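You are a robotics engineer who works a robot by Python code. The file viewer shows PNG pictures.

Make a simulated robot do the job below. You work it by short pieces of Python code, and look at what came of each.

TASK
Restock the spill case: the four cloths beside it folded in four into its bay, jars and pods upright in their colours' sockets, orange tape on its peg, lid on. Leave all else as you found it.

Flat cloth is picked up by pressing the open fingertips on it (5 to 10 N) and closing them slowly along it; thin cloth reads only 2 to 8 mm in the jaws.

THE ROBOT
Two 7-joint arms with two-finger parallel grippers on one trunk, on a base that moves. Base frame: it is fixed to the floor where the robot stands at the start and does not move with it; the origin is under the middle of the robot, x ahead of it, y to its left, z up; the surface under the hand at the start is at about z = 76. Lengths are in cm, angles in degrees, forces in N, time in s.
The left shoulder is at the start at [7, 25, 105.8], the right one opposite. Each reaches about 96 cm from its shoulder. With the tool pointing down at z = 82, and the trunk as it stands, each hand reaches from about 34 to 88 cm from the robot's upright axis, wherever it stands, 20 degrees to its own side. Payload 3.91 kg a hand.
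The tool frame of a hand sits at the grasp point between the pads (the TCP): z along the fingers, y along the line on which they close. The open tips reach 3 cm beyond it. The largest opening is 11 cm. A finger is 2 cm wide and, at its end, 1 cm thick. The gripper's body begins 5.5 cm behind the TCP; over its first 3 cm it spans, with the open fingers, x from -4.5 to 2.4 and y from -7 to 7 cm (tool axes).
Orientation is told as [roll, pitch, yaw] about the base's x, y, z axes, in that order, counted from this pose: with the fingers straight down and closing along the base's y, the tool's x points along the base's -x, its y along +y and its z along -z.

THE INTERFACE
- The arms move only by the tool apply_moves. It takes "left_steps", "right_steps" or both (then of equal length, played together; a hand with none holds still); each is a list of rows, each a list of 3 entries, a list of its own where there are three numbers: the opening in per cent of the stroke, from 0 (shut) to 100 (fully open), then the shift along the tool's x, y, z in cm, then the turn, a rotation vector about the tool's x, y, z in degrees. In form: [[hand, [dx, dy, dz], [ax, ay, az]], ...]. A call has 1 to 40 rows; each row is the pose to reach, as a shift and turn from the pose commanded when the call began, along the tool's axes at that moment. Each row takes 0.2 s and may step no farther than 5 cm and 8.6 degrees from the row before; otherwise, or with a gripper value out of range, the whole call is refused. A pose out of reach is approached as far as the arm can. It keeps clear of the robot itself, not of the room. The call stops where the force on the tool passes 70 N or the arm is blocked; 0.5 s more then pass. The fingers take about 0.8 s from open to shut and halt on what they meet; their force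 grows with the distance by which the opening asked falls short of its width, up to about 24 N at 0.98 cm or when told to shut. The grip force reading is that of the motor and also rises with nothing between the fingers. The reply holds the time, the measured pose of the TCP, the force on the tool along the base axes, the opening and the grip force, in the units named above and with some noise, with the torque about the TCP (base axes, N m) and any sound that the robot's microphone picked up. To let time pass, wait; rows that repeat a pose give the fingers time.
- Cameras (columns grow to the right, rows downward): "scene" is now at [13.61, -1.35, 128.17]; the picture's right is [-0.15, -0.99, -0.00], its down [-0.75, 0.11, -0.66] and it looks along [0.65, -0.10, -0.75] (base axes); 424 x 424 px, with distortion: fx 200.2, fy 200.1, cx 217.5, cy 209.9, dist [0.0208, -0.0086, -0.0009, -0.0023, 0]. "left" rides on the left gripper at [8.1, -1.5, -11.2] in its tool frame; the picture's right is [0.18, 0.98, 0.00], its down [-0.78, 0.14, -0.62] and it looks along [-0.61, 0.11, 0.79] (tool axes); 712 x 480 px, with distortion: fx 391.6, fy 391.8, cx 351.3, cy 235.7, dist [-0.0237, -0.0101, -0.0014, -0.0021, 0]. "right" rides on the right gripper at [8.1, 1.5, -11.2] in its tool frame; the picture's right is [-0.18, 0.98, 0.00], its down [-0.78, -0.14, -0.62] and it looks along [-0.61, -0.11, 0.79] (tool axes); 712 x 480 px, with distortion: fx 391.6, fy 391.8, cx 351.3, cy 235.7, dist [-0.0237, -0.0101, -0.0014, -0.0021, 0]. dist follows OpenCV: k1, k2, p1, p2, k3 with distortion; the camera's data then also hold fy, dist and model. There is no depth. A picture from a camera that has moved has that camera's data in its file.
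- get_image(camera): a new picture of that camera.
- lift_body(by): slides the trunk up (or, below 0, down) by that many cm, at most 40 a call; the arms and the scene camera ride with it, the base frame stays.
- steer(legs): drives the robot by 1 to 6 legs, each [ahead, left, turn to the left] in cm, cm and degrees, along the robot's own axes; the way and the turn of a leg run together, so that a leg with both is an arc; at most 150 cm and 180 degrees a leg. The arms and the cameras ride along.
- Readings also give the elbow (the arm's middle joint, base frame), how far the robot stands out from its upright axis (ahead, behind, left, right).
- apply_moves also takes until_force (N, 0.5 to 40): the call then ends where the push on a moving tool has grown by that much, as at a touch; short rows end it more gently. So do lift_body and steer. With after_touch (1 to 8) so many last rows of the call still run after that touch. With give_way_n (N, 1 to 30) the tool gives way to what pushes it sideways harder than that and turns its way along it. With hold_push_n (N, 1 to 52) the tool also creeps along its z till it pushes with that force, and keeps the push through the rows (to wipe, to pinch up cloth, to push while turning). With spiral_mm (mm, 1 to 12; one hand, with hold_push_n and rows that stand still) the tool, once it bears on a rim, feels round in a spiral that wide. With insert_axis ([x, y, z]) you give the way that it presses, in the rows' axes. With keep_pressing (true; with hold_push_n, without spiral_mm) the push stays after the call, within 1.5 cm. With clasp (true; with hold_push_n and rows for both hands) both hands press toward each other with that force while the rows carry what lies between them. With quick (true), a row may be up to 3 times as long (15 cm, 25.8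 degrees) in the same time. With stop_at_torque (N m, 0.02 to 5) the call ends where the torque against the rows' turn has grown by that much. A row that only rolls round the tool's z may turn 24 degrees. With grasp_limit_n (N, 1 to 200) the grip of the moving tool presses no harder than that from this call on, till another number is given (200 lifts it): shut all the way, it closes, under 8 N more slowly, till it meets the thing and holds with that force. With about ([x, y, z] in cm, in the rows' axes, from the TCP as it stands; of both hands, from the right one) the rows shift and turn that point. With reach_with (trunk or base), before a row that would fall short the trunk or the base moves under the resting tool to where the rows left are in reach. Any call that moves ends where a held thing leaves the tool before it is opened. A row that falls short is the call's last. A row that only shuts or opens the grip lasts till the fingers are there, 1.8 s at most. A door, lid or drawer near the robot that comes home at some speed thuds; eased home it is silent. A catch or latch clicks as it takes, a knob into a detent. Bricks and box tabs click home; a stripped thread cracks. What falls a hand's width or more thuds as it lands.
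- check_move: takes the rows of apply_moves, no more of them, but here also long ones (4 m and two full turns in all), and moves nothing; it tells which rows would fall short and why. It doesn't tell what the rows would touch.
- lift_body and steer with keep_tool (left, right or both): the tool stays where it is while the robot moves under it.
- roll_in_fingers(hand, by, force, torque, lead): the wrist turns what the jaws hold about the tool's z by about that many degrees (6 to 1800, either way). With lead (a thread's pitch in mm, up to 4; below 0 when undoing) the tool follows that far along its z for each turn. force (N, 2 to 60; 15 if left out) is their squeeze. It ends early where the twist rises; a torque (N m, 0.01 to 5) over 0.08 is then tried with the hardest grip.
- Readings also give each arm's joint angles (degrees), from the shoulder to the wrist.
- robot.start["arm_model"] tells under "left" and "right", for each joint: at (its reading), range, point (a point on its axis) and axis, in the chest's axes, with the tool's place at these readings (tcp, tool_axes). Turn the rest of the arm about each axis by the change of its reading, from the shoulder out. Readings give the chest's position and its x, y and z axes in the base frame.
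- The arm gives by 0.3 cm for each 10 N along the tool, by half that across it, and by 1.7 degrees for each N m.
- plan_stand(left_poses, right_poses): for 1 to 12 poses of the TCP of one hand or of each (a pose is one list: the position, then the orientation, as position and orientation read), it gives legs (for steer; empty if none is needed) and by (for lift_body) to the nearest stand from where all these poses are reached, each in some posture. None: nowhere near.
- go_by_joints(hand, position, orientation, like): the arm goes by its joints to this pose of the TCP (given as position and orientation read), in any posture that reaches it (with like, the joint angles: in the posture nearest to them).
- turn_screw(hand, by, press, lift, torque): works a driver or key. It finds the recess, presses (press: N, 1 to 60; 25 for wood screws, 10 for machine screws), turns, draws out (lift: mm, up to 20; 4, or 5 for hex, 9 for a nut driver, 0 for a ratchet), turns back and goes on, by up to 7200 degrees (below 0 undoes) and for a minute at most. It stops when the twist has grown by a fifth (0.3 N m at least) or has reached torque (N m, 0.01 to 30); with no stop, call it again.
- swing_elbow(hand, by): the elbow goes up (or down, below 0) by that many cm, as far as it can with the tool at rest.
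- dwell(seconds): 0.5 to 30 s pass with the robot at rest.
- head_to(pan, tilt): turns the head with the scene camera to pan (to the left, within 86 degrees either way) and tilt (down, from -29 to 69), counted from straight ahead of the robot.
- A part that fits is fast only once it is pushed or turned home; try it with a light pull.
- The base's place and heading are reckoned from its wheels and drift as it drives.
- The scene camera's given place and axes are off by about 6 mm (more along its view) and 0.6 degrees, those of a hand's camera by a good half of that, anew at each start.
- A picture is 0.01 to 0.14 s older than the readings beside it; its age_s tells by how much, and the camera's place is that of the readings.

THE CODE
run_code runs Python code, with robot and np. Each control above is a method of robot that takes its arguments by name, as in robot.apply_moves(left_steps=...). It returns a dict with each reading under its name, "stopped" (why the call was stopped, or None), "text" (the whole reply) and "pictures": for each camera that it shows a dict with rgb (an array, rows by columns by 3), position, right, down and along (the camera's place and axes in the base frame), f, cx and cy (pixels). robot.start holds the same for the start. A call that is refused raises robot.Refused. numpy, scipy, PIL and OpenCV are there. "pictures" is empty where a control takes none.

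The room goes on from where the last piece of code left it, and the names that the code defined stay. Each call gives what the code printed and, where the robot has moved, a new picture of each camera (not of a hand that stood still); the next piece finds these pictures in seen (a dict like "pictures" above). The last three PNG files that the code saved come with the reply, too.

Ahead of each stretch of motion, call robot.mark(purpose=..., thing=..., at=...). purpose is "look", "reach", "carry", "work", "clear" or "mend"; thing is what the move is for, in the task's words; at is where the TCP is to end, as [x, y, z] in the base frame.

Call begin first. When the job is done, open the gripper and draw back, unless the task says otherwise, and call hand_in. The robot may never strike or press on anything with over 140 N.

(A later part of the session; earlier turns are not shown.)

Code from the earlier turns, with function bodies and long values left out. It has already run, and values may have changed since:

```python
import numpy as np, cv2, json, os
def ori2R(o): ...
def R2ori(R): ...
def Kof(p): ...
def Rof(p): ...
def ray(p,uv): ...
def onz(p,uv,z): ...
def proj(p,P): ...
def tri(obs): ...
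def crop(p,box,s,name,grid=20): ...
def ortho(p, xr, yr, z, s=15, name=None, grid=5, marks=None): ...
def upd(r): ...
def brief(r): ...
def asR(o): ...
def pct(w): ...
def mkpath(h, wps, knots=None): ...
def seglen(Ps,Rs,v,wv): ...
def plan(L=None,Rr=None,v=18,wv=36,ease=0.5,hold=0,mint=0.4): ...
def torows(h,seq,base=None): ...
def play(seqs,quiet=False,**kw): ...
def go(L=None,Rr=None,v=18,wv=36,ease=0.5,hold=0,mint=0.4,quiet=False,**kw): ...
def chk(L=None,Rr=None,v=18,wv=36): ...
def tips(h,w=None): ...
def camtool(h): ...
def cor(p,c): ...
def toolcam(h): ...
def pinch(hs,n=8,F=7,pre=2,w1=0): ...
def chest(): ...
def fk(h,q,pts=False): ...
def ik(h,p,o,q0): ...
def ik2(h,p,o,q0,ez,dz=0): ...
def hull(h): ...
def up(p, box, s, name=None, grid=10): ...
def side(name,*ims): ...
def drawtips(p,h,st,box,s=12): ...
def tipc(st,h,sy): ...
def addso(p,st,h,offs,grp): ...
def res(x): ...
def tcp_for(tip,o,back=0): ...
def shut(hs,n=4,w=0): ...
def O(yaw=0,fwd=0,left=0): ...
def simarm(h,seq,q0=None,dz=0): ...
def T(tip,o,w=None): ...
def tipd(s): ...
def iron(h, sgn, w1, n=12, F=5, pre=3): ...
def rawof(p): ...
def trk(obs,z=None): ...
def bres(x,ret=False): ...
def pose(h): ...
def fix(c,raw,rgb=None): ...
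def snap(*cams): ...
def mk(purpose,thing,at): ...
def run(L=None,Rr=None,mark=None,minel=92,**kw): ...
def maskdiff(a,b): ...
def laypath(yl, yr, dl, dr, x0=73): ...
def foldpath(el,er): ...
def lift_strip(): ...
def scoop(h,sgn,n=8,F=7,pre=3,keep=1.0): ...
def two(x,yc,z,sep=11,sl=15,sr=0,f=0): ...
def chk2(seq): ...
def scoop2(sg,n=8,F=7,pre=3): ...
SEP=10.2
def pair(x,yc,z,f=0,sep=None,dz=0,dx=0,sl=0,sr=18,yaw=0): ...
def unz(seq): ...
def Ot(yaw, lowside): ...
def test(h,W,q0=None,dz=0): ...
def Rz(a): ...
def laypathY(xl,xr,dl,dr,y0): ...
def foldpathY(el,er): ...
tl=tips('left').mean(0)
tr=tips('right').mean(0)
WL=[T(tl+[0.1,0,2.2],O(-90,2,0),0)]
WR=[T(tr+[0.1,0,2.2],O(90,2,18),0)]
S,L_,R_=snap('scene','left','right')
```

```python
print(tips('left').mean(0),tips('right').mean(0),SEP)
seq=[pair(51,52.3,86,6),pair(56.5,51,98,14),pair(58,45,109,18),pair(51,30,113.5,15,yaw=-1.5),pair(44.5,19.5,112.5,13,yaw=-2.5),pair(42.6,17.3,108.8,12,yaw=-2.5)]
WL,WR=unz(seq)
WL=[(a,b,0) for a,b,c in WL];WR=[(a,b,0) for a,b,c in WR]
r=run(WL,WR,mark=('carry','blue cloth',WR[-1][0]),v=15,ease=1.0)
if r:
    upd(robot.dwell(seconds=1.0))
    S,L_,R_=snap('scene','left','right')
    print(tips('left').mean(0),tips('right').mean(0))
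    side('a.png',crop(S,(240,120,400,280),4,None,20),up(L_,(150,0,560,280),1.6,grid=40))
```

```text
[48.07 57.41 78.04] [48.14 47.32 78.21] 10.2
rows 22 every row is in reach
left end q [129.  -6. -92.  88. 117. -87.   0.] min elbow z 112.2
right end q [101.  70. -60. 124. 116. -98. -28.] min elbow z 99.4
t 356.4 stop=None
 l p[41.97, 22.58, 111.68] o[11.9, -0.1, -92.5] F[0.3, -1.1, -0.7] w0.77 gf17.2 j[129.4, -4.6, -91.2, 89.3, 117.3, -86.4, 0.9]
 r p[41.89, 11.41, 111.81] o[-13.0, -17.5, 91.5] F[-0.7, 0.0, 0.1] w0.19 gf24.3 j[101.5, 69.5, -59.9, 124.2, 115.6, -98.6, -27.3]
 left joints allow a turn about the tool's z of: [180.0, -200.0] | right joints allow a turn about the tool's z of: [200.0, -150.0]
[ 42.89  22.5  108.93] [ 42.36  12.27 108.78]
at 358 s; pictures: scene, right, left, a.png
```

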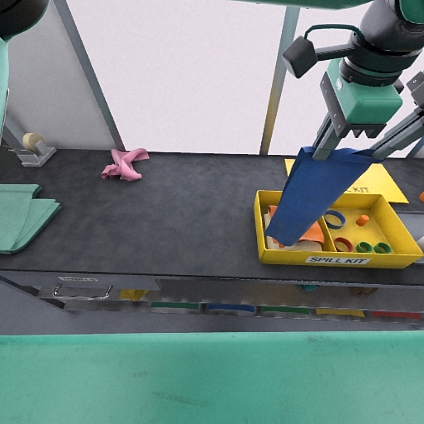

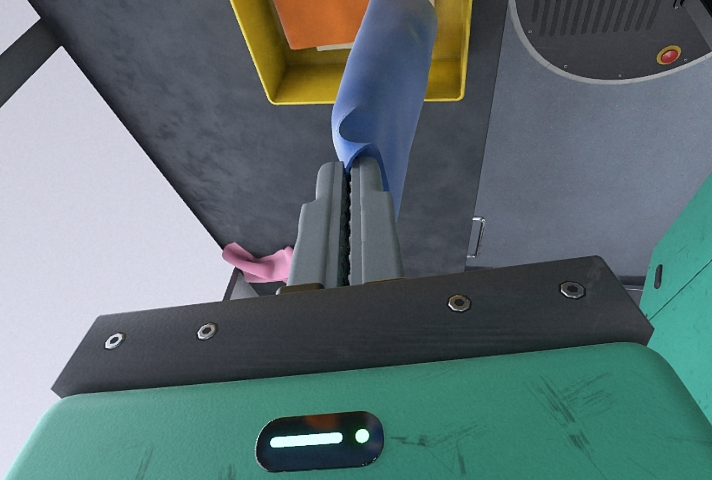

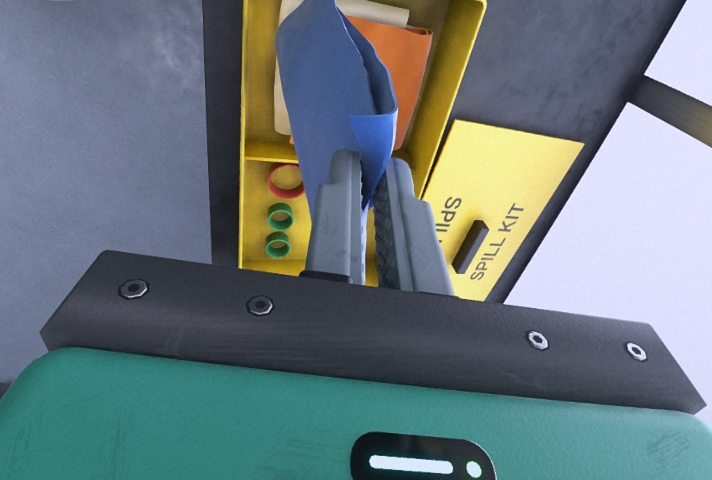

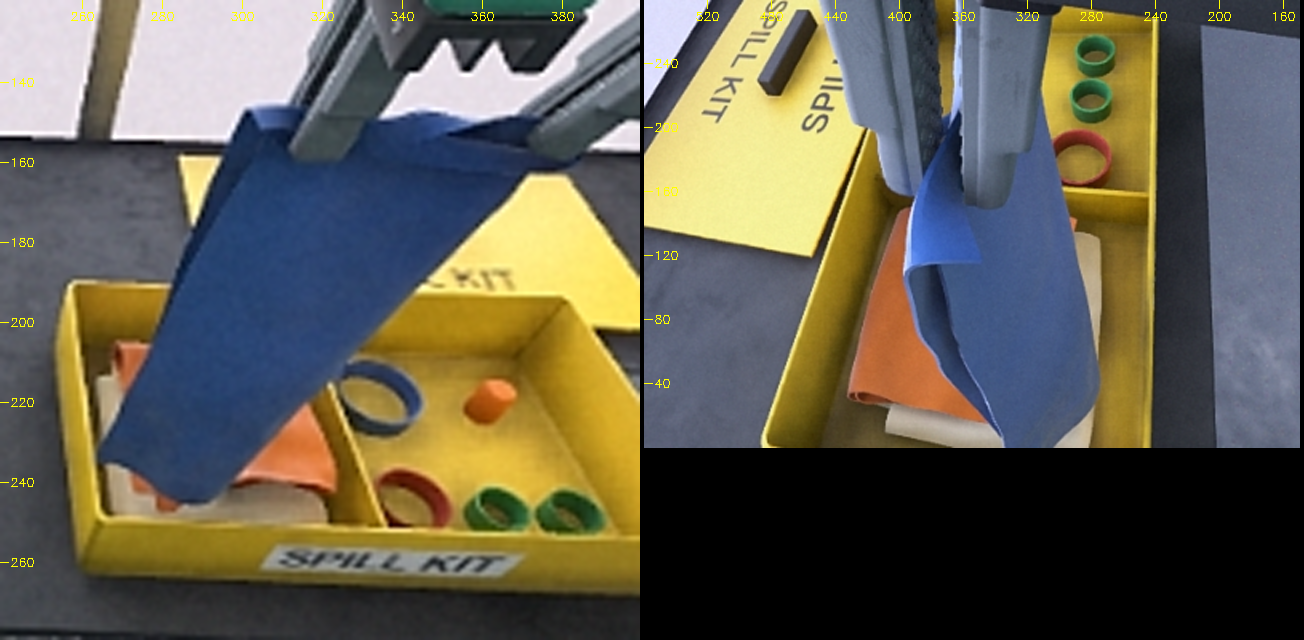

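```python
for uv in [(264,234),(278,241),(290,245),(298,241)]:
    print(uv,[onz(S,uv,z).round(1) for z in (82.5,83.5,85)])
side('a.png',crop(S,(250,180,340,270),9,None,10),crop(R_,(220,0,480,200),3,None,20))
print(proj(L_,np.array([[42.5,25,83],[42.5,17,83],[42.5,10,83],[38.5,17,83]])),proj(R_,np.array([[42.5,25,83],[42.5,17,83],[42.5,10,83]])))
```

```text
(264, 234) [array([43.2, 26.7, 82.5]), array([42.6, 27. , 83.5]), array([41.6, 27.4, 85. ])]
(278, 241) [array([40.9, 23.3, 82.5]), array([40.3, 23.7, 83.5]), array([39.4, 24.2, 85. ])]
(290, 245) [array([39.7, 20.4, 82.5]), array([39.1, 20.8, 83.5]), array([38.2, 21.4, 85. ])]
(298, 241) [array([40.9, 17.9, 82.5]), array([40.3, 18.4, 83.5]), array([39.4, 19.1, 85. ])]
[[300.34  -4.21]
 [295.54  88.14]
 [292.3  152.24]
 [253.78  85.19]] [[ 415.08   74.48]
 [ 408.09   -5.8 ]
 [ 399.08 -102.62]]
at 358 s; pictures: a.png
```

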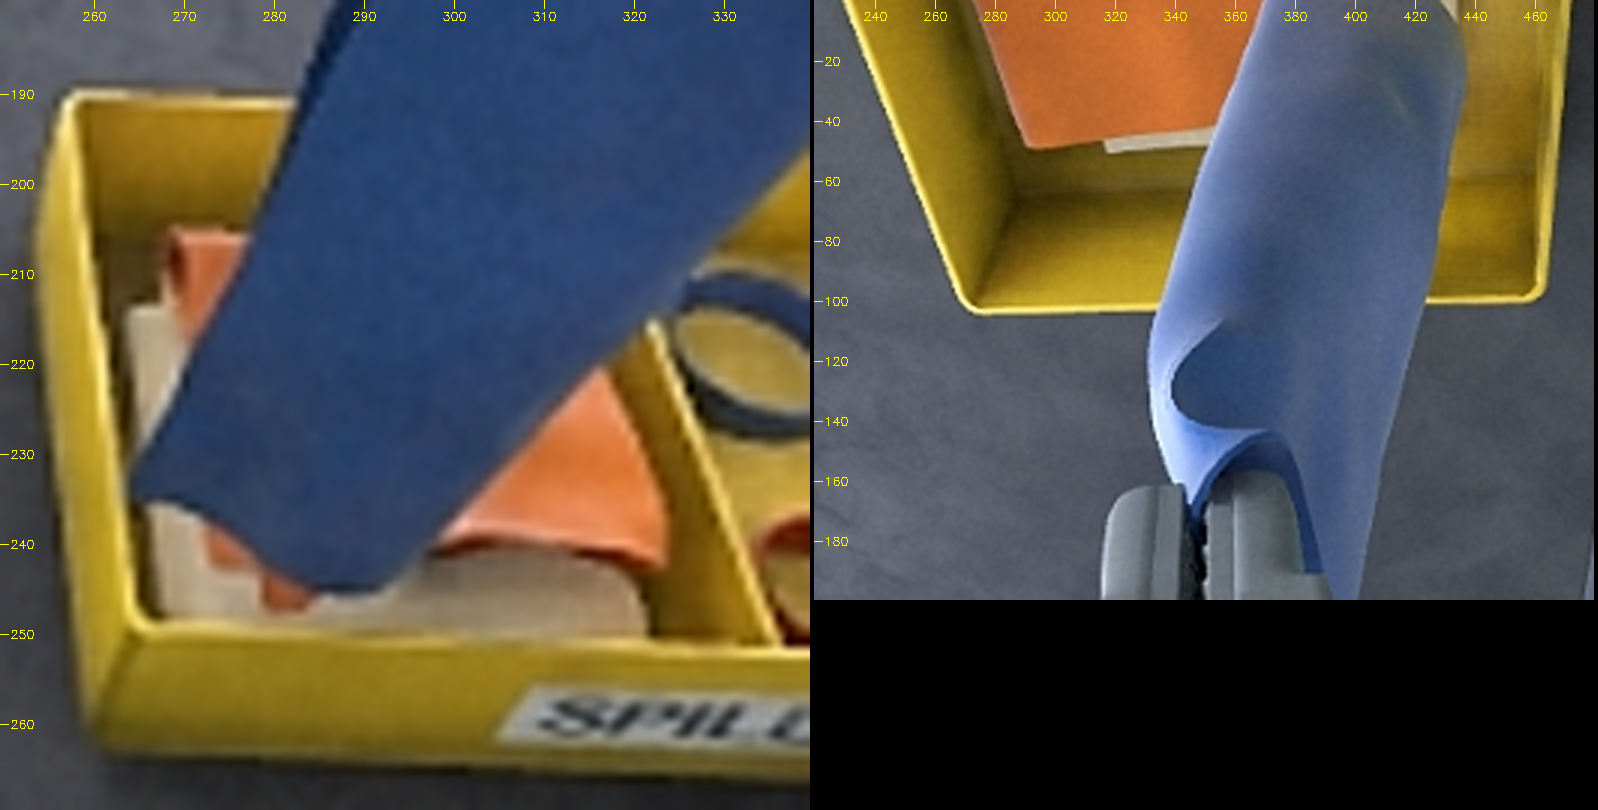

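```python
upd(robot.dwell(seconds=1.5))
S,L_,R_=snap('scene','left','right')
side('a.png',crop(S,(250,140,390,270),6,None,10),crop(L_,(220,0,460,240),3,None,20))
crop(R_,(220,0,480,200),3,'b.png',20);
```

```text
at 359 s; pictures: scene, a.png, b.png
```

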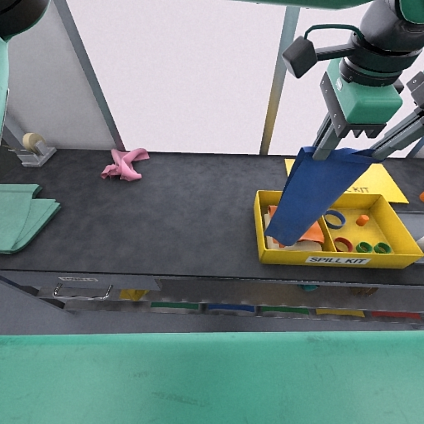

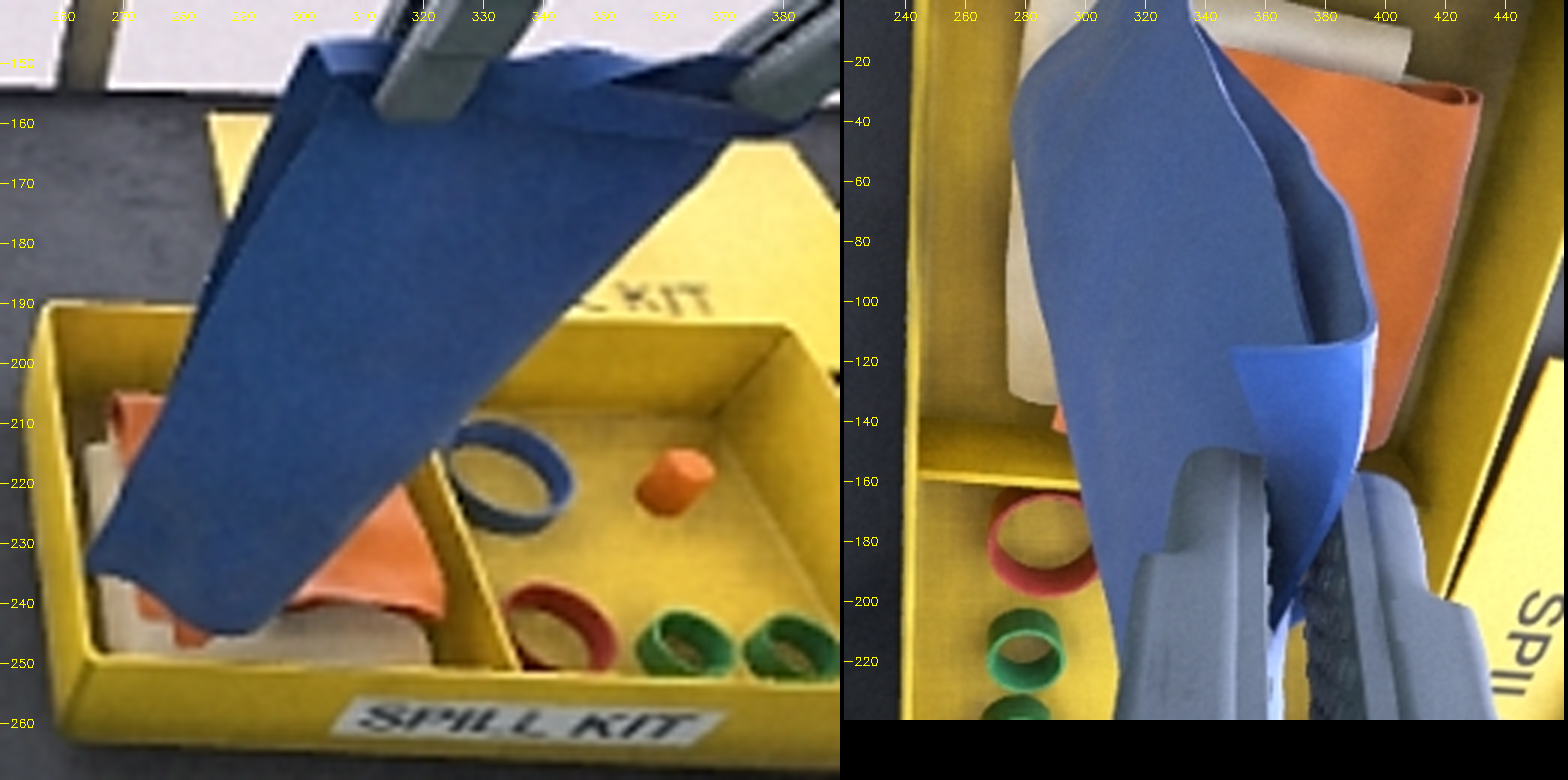

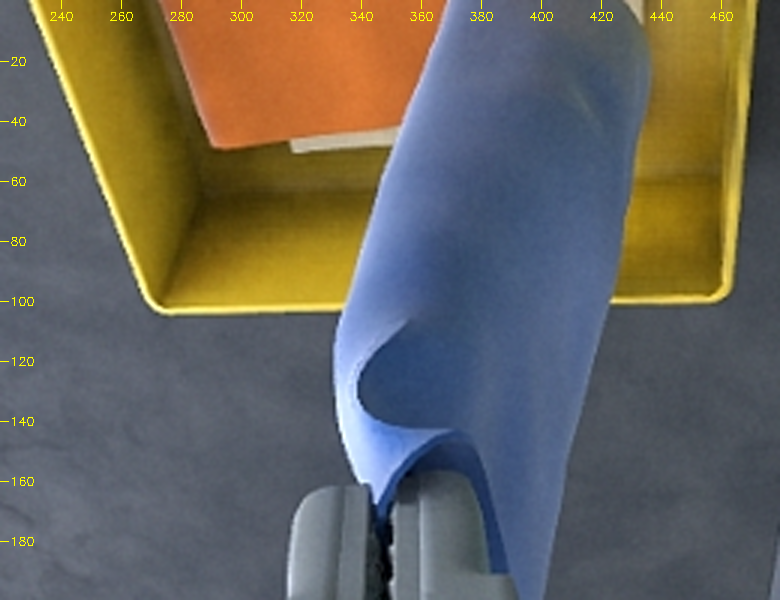

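```python
WL,WR=unz([pair(42.8,16.8,112,16,yaw=-2.5,sep=10.4)])
WL=[(a,b,0) for a,b,c in WL];WR=[(a,b,0) for a,b,c in WR]
r=run(WL,WR,mark=('mend','blue cloth',WR[-1][0]),v=6,ease=0.5)
upd(robot.dwell(seconds=1.5))
S,L_,R_=snap('scene','left','right')
side('a.png',crop(S,(250,120,390,270),5.5,None,10),crop(L_,(220,0,460,240),3,None,20))
for uv in [(264,234)]:
    print(uv,[onz(S,uv,z).round(1) for z in (85.5,86.5)])
```

```text
rows 5 every row is in reach
left end q [132.  -6. -90.  86. 116. -88.  -1.] min elbow z 131.3
right end q [ 104.   69.  -58.  122.  115. -100.  -29.] min elbow z 110.1
t 360.5 stop=None
 l p[41.86, 22.05, 114.68] o[16.0, -0.1, -92.4] F[0.5, -3.2, -1.0] w0.77 gf16.3 j[132.9, -5.3, -90.4, 87.5, 116.7, -87.6, 0.4]
 r p[41.91, 10.71, 114.92] o[-16.4, -17.6, 92.3] F[-0.9, 1.7, -0.1] w0.19 gf24.3 j[104.0, 68.8, -57.7, 122.1, 115.8, -100.6, -27.8]
 left joints allow a turn about the tool's z of: [170.0, -200.0] | right joints allow a turn about the tool's z of: [200.0, -150.0]
(264, 234) [array([41.3, 27.6, 85.5]), array([40.6, 27.9, 86.5])]
at 362 s; pictures: scene, right, left, a.png
```

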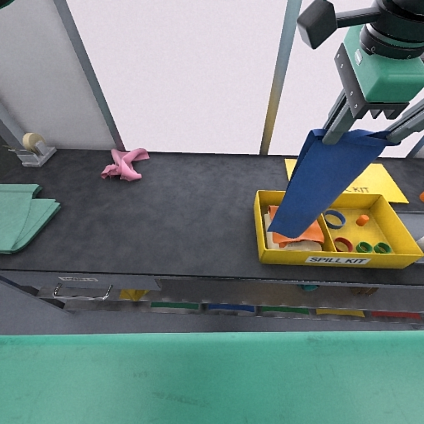

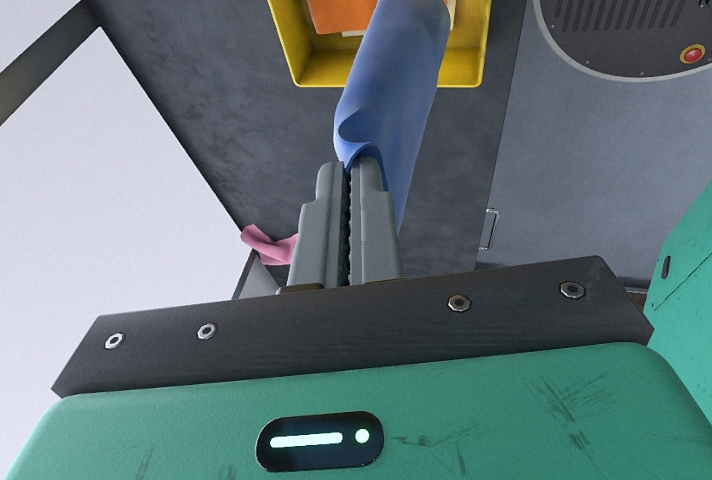

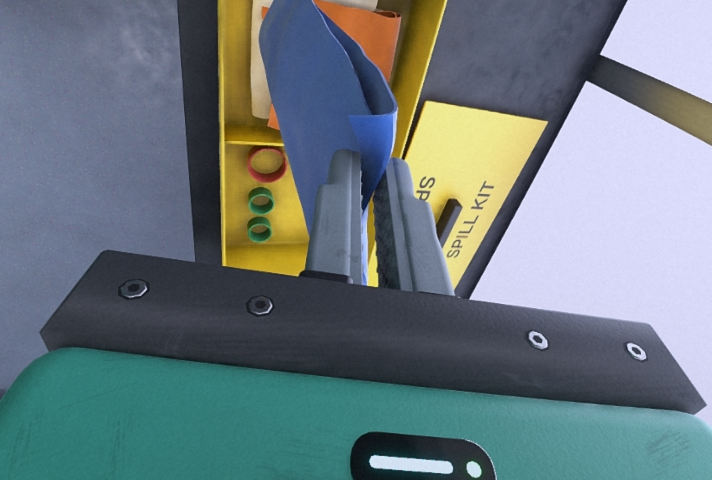

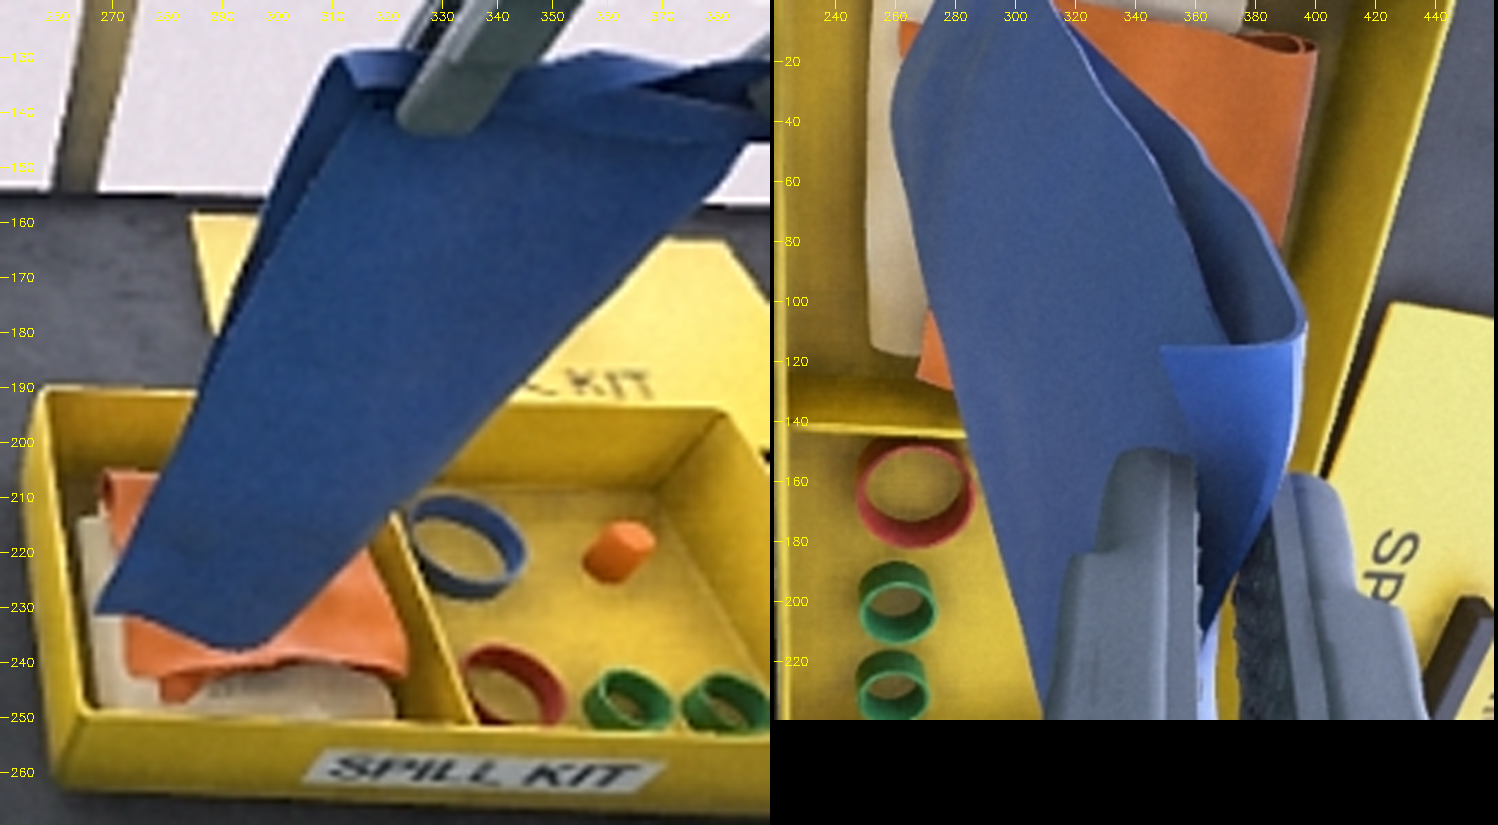

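```python
def P2(*a,**k):
    l,r=pair(*a,**k);return (l[0],l[1],0),(r[0],r[1],0)
WL,WR=unz([P2(42.6,16.8,110,14,yaw=-2.5,sep=10.0,dz=-2.0)])
r=run(WL,WR,mark=('carry','blue cloth',WR[-1][0]),v=5,ease=0.5)
upd(robot.dwell(seconds=1.0))
S,L_,R_=snap('scene','left','right')
side('a.png',crop(S,(250,120,390,270),5.5,None,10),crop(L_,(220,0,460,240),3,None,20))
```

```text
rows 5 every row is in reach
left end q [130.  -6. -92.  88. 116. -86.   1.] min elbow z 131.7
right end q [ 103.   69.  -59.  123.  116. -100.  -28.] min elbow z 110.6
t 363.7 stop=None
 l p[41.84, 21.85, 111.83] o[14.4, -0.2, -92.4] F[0.3, -2.6, 0.2] w0.77 gf16.6 j[130.4, -5.6, -91.3, 89.4, 115.7, -85.8, 2.0]
 r p[41.89, 10.85, 114.03] o[-14.9, -17.4, 92.3] F[-0.6, 1.2, -0.8] w0.19 gf24.1 j[103.1, 68.8, -58.1, 122.5, 116.1, -100.6, -27.9]
 left joints allow a turn about the tool's z of: [180.0, -200.0] | right joints allow a turn about the tool's z of: [200.0, -150.0]
at 365 s; pictures: scene, right, left, a.png
```

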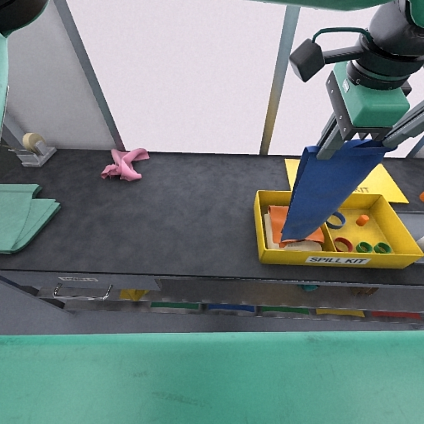

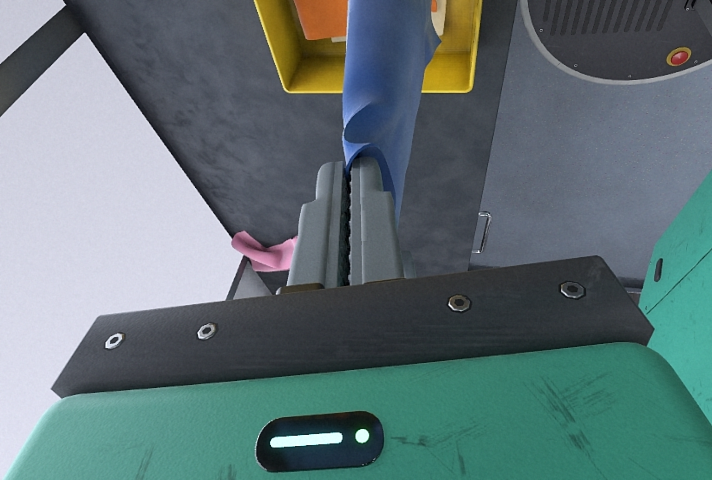

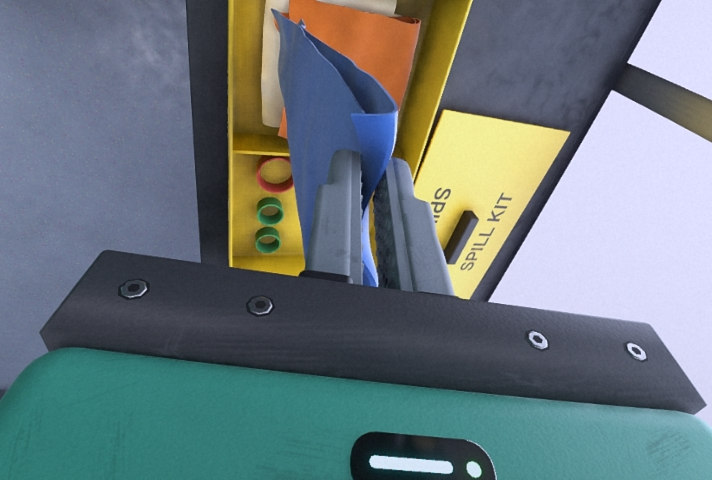

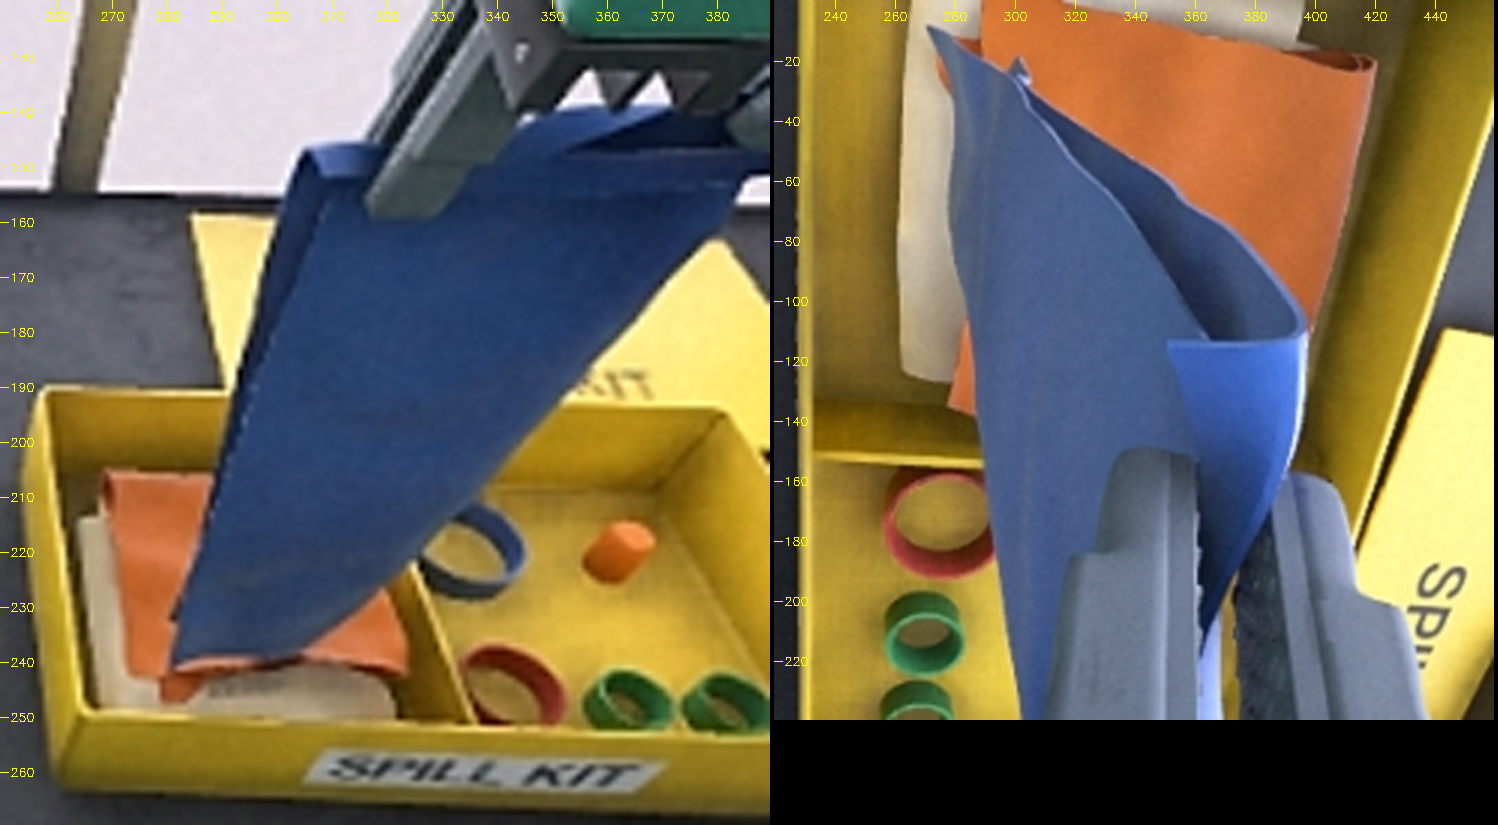

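```python
print(tri([(S,(281,241)),(L_,(270.5,8.5))]),tri([(S,(280.5,232)),(L_,(302,19))]))
for uv in [(300,240),(312,233),(322,225)]:
    print(uv,[onz(S,uv,z).round(1) for z in (83.5,85)])
print('orange',tri([(S,(268.5,206)),(L_,(420,20))]),tri([(S,(323,242)),(L_,(278,135))]),tri([(S,(279,246)),(L_,(274,20))]))
crop(R_,(280,0,500,200),4,'a.png',20);
```

```text
(array([41.15, 22.62, 82.24]), [0.22253428453121435, 0.22253428453121524]) (array([43.99, 22.1 , 82.33]), [0.17027360447376041, 0.17027360447374965])
(300, 240) [array([40.6, 17.8, 83.5]), array([39.7, 18.5, 85. ])]
(312, 233) [array([42.7, 13.9, 83.5]), array([41.8, 14.8, 85. ])]
(322, 225) [array([45.4, 10.3, 83.5]), array([44.3, 11.2, 85. ])]
orange (array([57.15, 22.44, 78.47]), [0.2555544739639051, 0.25555447396390085]) (array([42.52,  9.22, 79.09]), [0.021019868691904954, 0.02101986869190996]) (array([42.05, 21.34, 77.76]), [0.3171805097517985, 0.31718050975179823])
at 365 s; pictures: a.png
```

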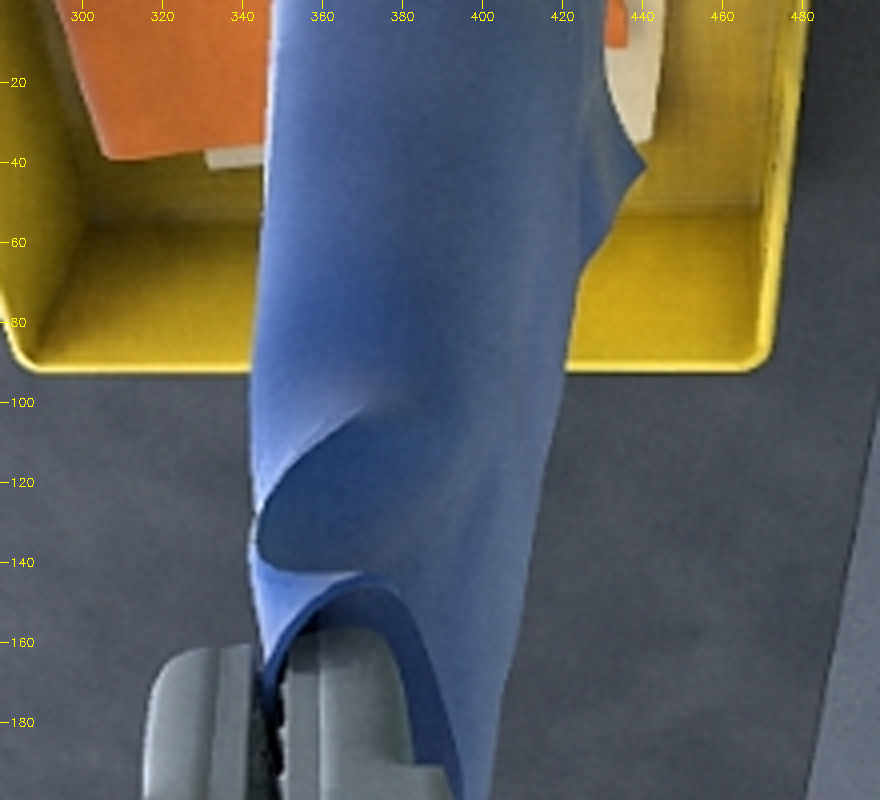

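```python
k=dict(yaw=-2.5,sep=9.95,dz=-1.7)
WL,WR=unz([P2(42.2,17.6,107.8,11,**k),P2(44.5,17.7,105.2,8,**k),P2(50,17.5,100.2,4,**k),P2(56.3,17.2,92.8,0,**k)])
r=run(WL,WR,mark=('carry','blue cloth',WR[-1][0]),v=9,ease=0.6)
S,L_,R_=snap('scene','left','right')
side('a.png',crop(S,(250,140,370,270),6.5,None,10),crop(L_,(120,0,460,240),2.5,None,20))
ortho(S,(36,62),(4,30),79.2,25,'b.png',2);
```

```text
rows 10 every row is in reach
left end q [ 108.   -9. -103.   68.  113.  -83.  -19.] min elbow z 117.9
right end q [ 85.  59. -71. 104. 103. -92. -41.] min elbow z 105.0
t 368.4 stop=None
 l p[56.09, 22.23, 94.72] o[-0.3, 0.3, -92.6] F[0.5, -1.6, 0.2] w0.80 gf17.6 j[108.6, -8.5, -103.0, 69.9, 112.9, -82.5, -17.6]
 r p[56.12, 11.18, 96.75] o[-0.2, -17.8, 87.6] F[-0.9, 0.1, -0.3] w0.19 gf24.1 j[85.5, 59.3, -70.5, 104.6, 103.3, -92.2, -40.9]
 left joints allow a turn about the tool's z of: [150.0, -200.0] | right joints allow a turn about the tool's z of: [160.0, -130.0]
at 368 s; pictures: scene, right, left, a.png, b.png
```

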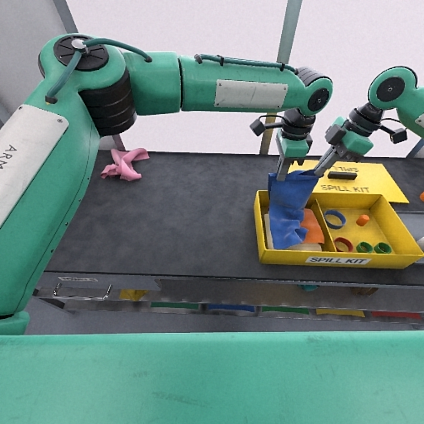

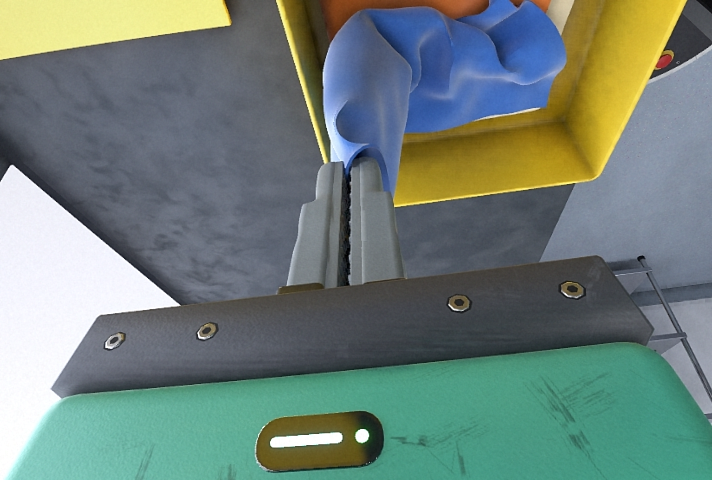

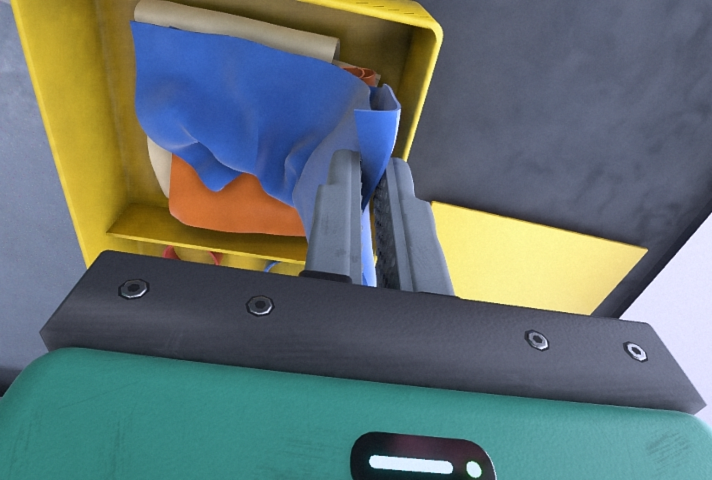

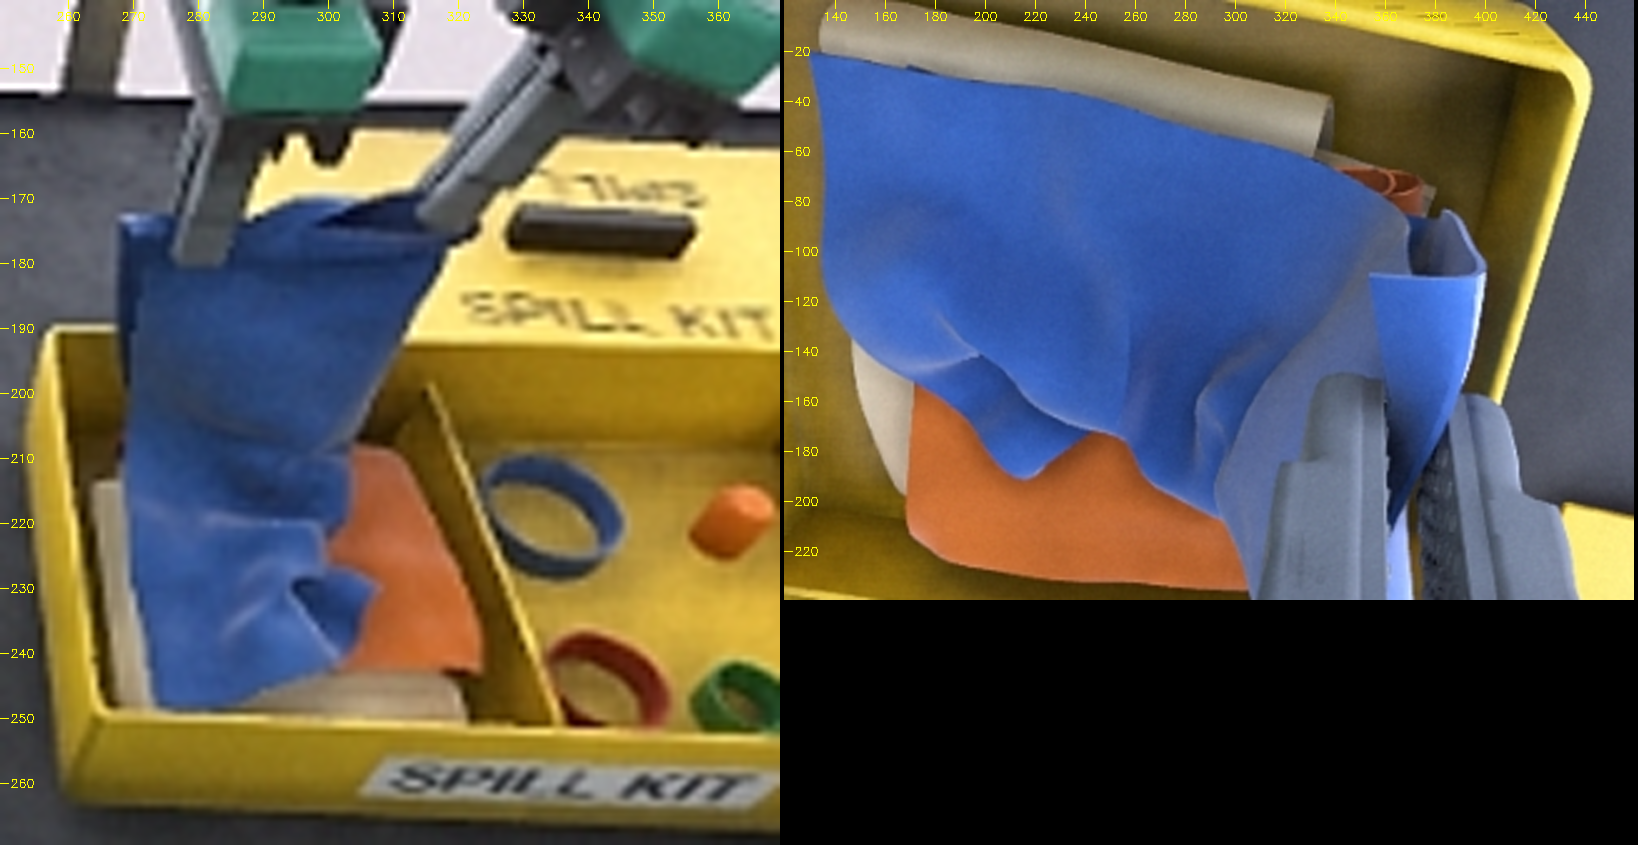

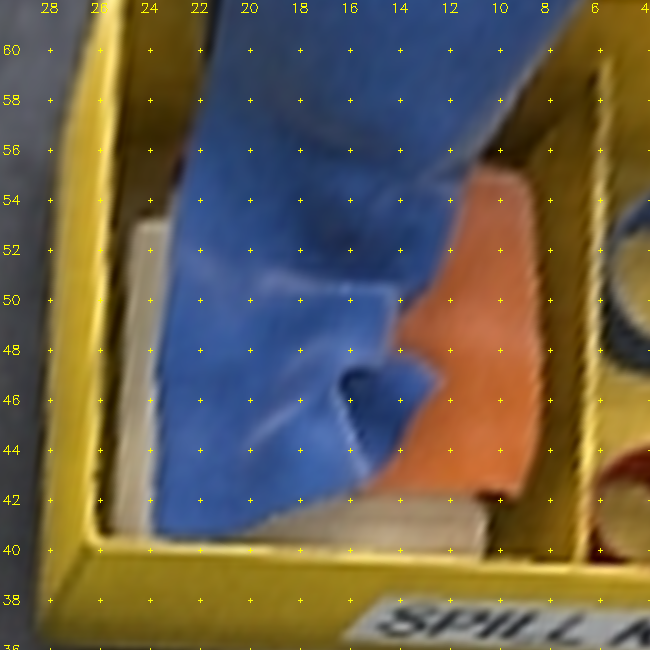

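```python
k=dict(yaw=-2.5,sep=9.95,dz=-1.9)
WL,WR=unz([P2(51,17.4,101,5,**k),P2(49.5,17.5,108.5,10,**k),P2(54,17.3,111.5,14,**k)])
r=run(WL,WR,mark=('mend','blue cloth',WR[-1][0]),v=11,ease=0.8)
upd(robot.dwell(seconds=1.0))
S,L_,R_=snap('scene','left','right')
side('a.png',crop(S,(250,100,370,270),5,None,10),crop(L_,(120,0,460,240),2.5,None,20))
```

```text
rows 9 every row is in reach
left end q [126.  -7. -95.  71. 113. -89. -15.] min elbow z 118.2
right end q [ 101.   58.  -62.  105.  107. -101.  -36.] min elbow z 105.0
t 371.8 stop=None
 l p[53.21, 22.35, 113.28] o[14.0, 0.0, -92.4] F[0.3, -1.3, -0.4] w0.77 gf16.4 j[125.6, -6.7, -94.8, 72.4, 112.5, -89.1, -14.0]
 r p[53.36, 11.41, 115.49] o[-14.4, -17.7, 91.9] F[-0.8, 0.1, -0.4] w0.19 gf23.9 j[102.3, 57.4, -62.7, 104.3, 107.3, -101.4, -36.2]
 left joints allow a turn about the tool's z of: [160.0, -200.0] | right joints allow a turn about the tool's z of: [160.0, -130.0]
at 373 s; pictures: scene, right, left, a.png
```

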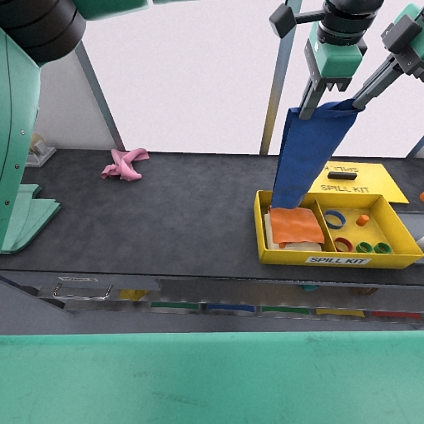

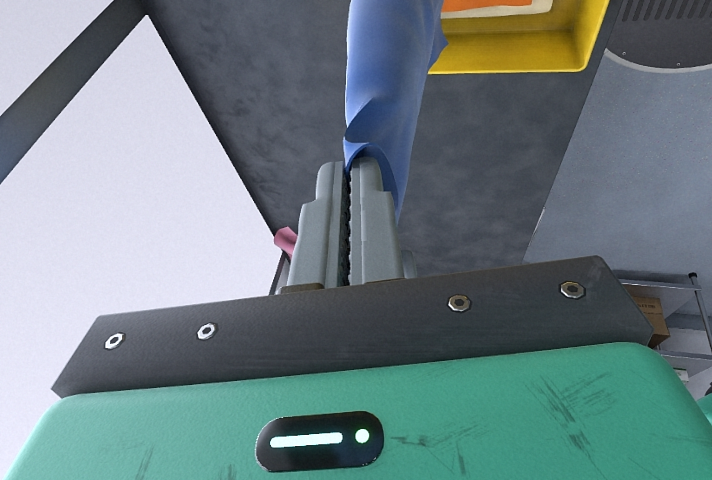

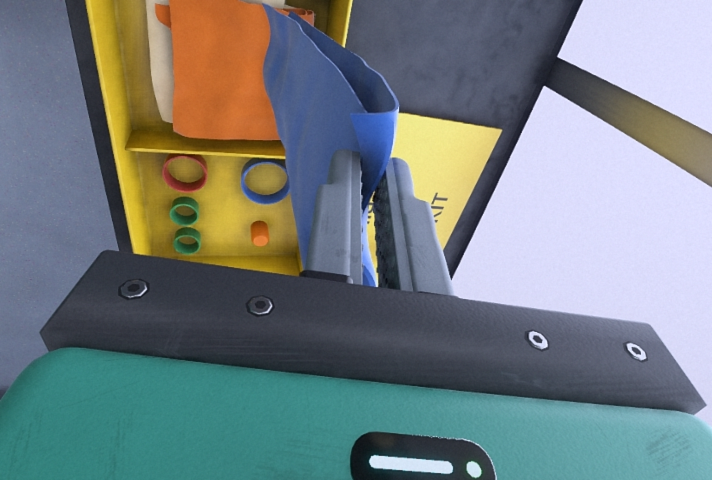

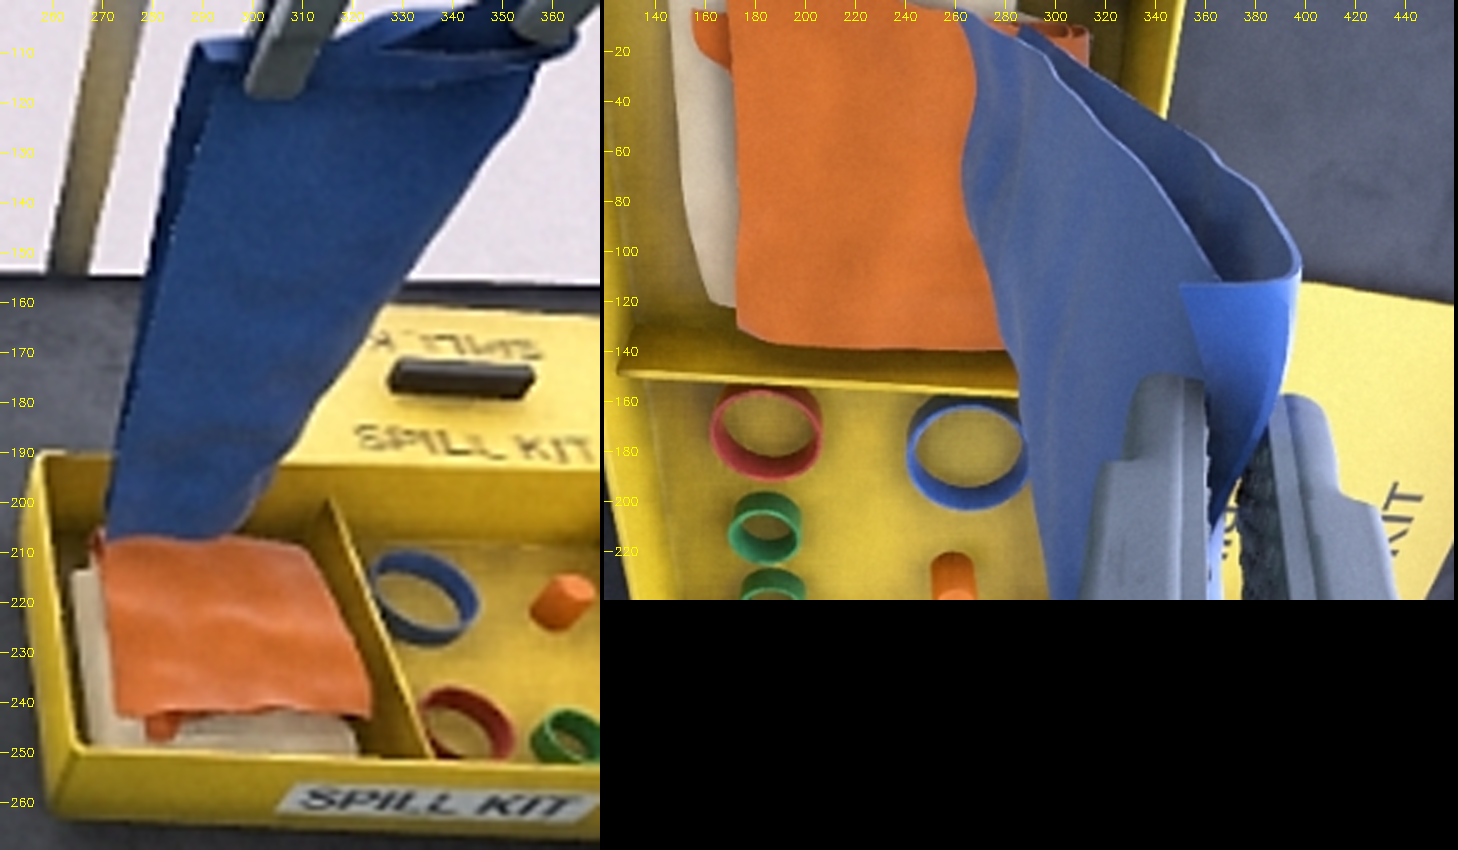

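```python
print(tri([(S,(271,208)),(L_,(262,8))]))
k=dict(sep=9.95,dz=-1.8)
WL,WR=unz([P2(56,17.4,108.8,14,yaw=-13,**k),P2(53.6,17.5,105.3,15,yaw=-13,**k),P2(48.3,17.6,100,15,yaw=-7,**k),P2(42,17.8,93.2,12,yaw=-2.5,**k)])
r=run(WL,WR,mark=('carry','blue cloth',WR[-1][0]),v=8,ease=0.6)
S,L_,R_=snap('scene','left','right')
side('a.png',crop(S,(250,140,370,270),6.5,None,10),crop(L_,(260,0,600,240),2.5,None,20))
```

```text
(array([51.68, 23.43, 83.72]), [0.03453555638783012, 0.034535556387829514])
rows 10 every row is in reach
left end q [ 119.   -7. -102.  100.  104.  -73.   11.] min elbow z 124.7
right end q [ 86.  78. -69. 136. 101. -81. -31.] min elbow z 106.2
t 379.3 stop=None
 l p[41.29, 22.86, 95.09] o[12.1, -0.2, -92.8] F[0.3, -1.3, -0.2] w0.77 gf16.8 j[119.8, -7.3, -102.4, 100.8, 104.9, -72.1, 11.5]
 r p[41.37, 11.96, 97.11] o[-12.8, -17.5, 91.2] F[-0.5, 0.0, -0.1] w0.19 gf23.6 j[85.6, 77.9, -67.5, 136.1, 100.6, -81.7, -30.2]
 left joints allow a turn about the tool's z of: [180.0, -170.0] | right joints allow a turn about the tool's z of: [200.0, -140.0]
at 379 s; pictures: scene, right, left, a.png
```

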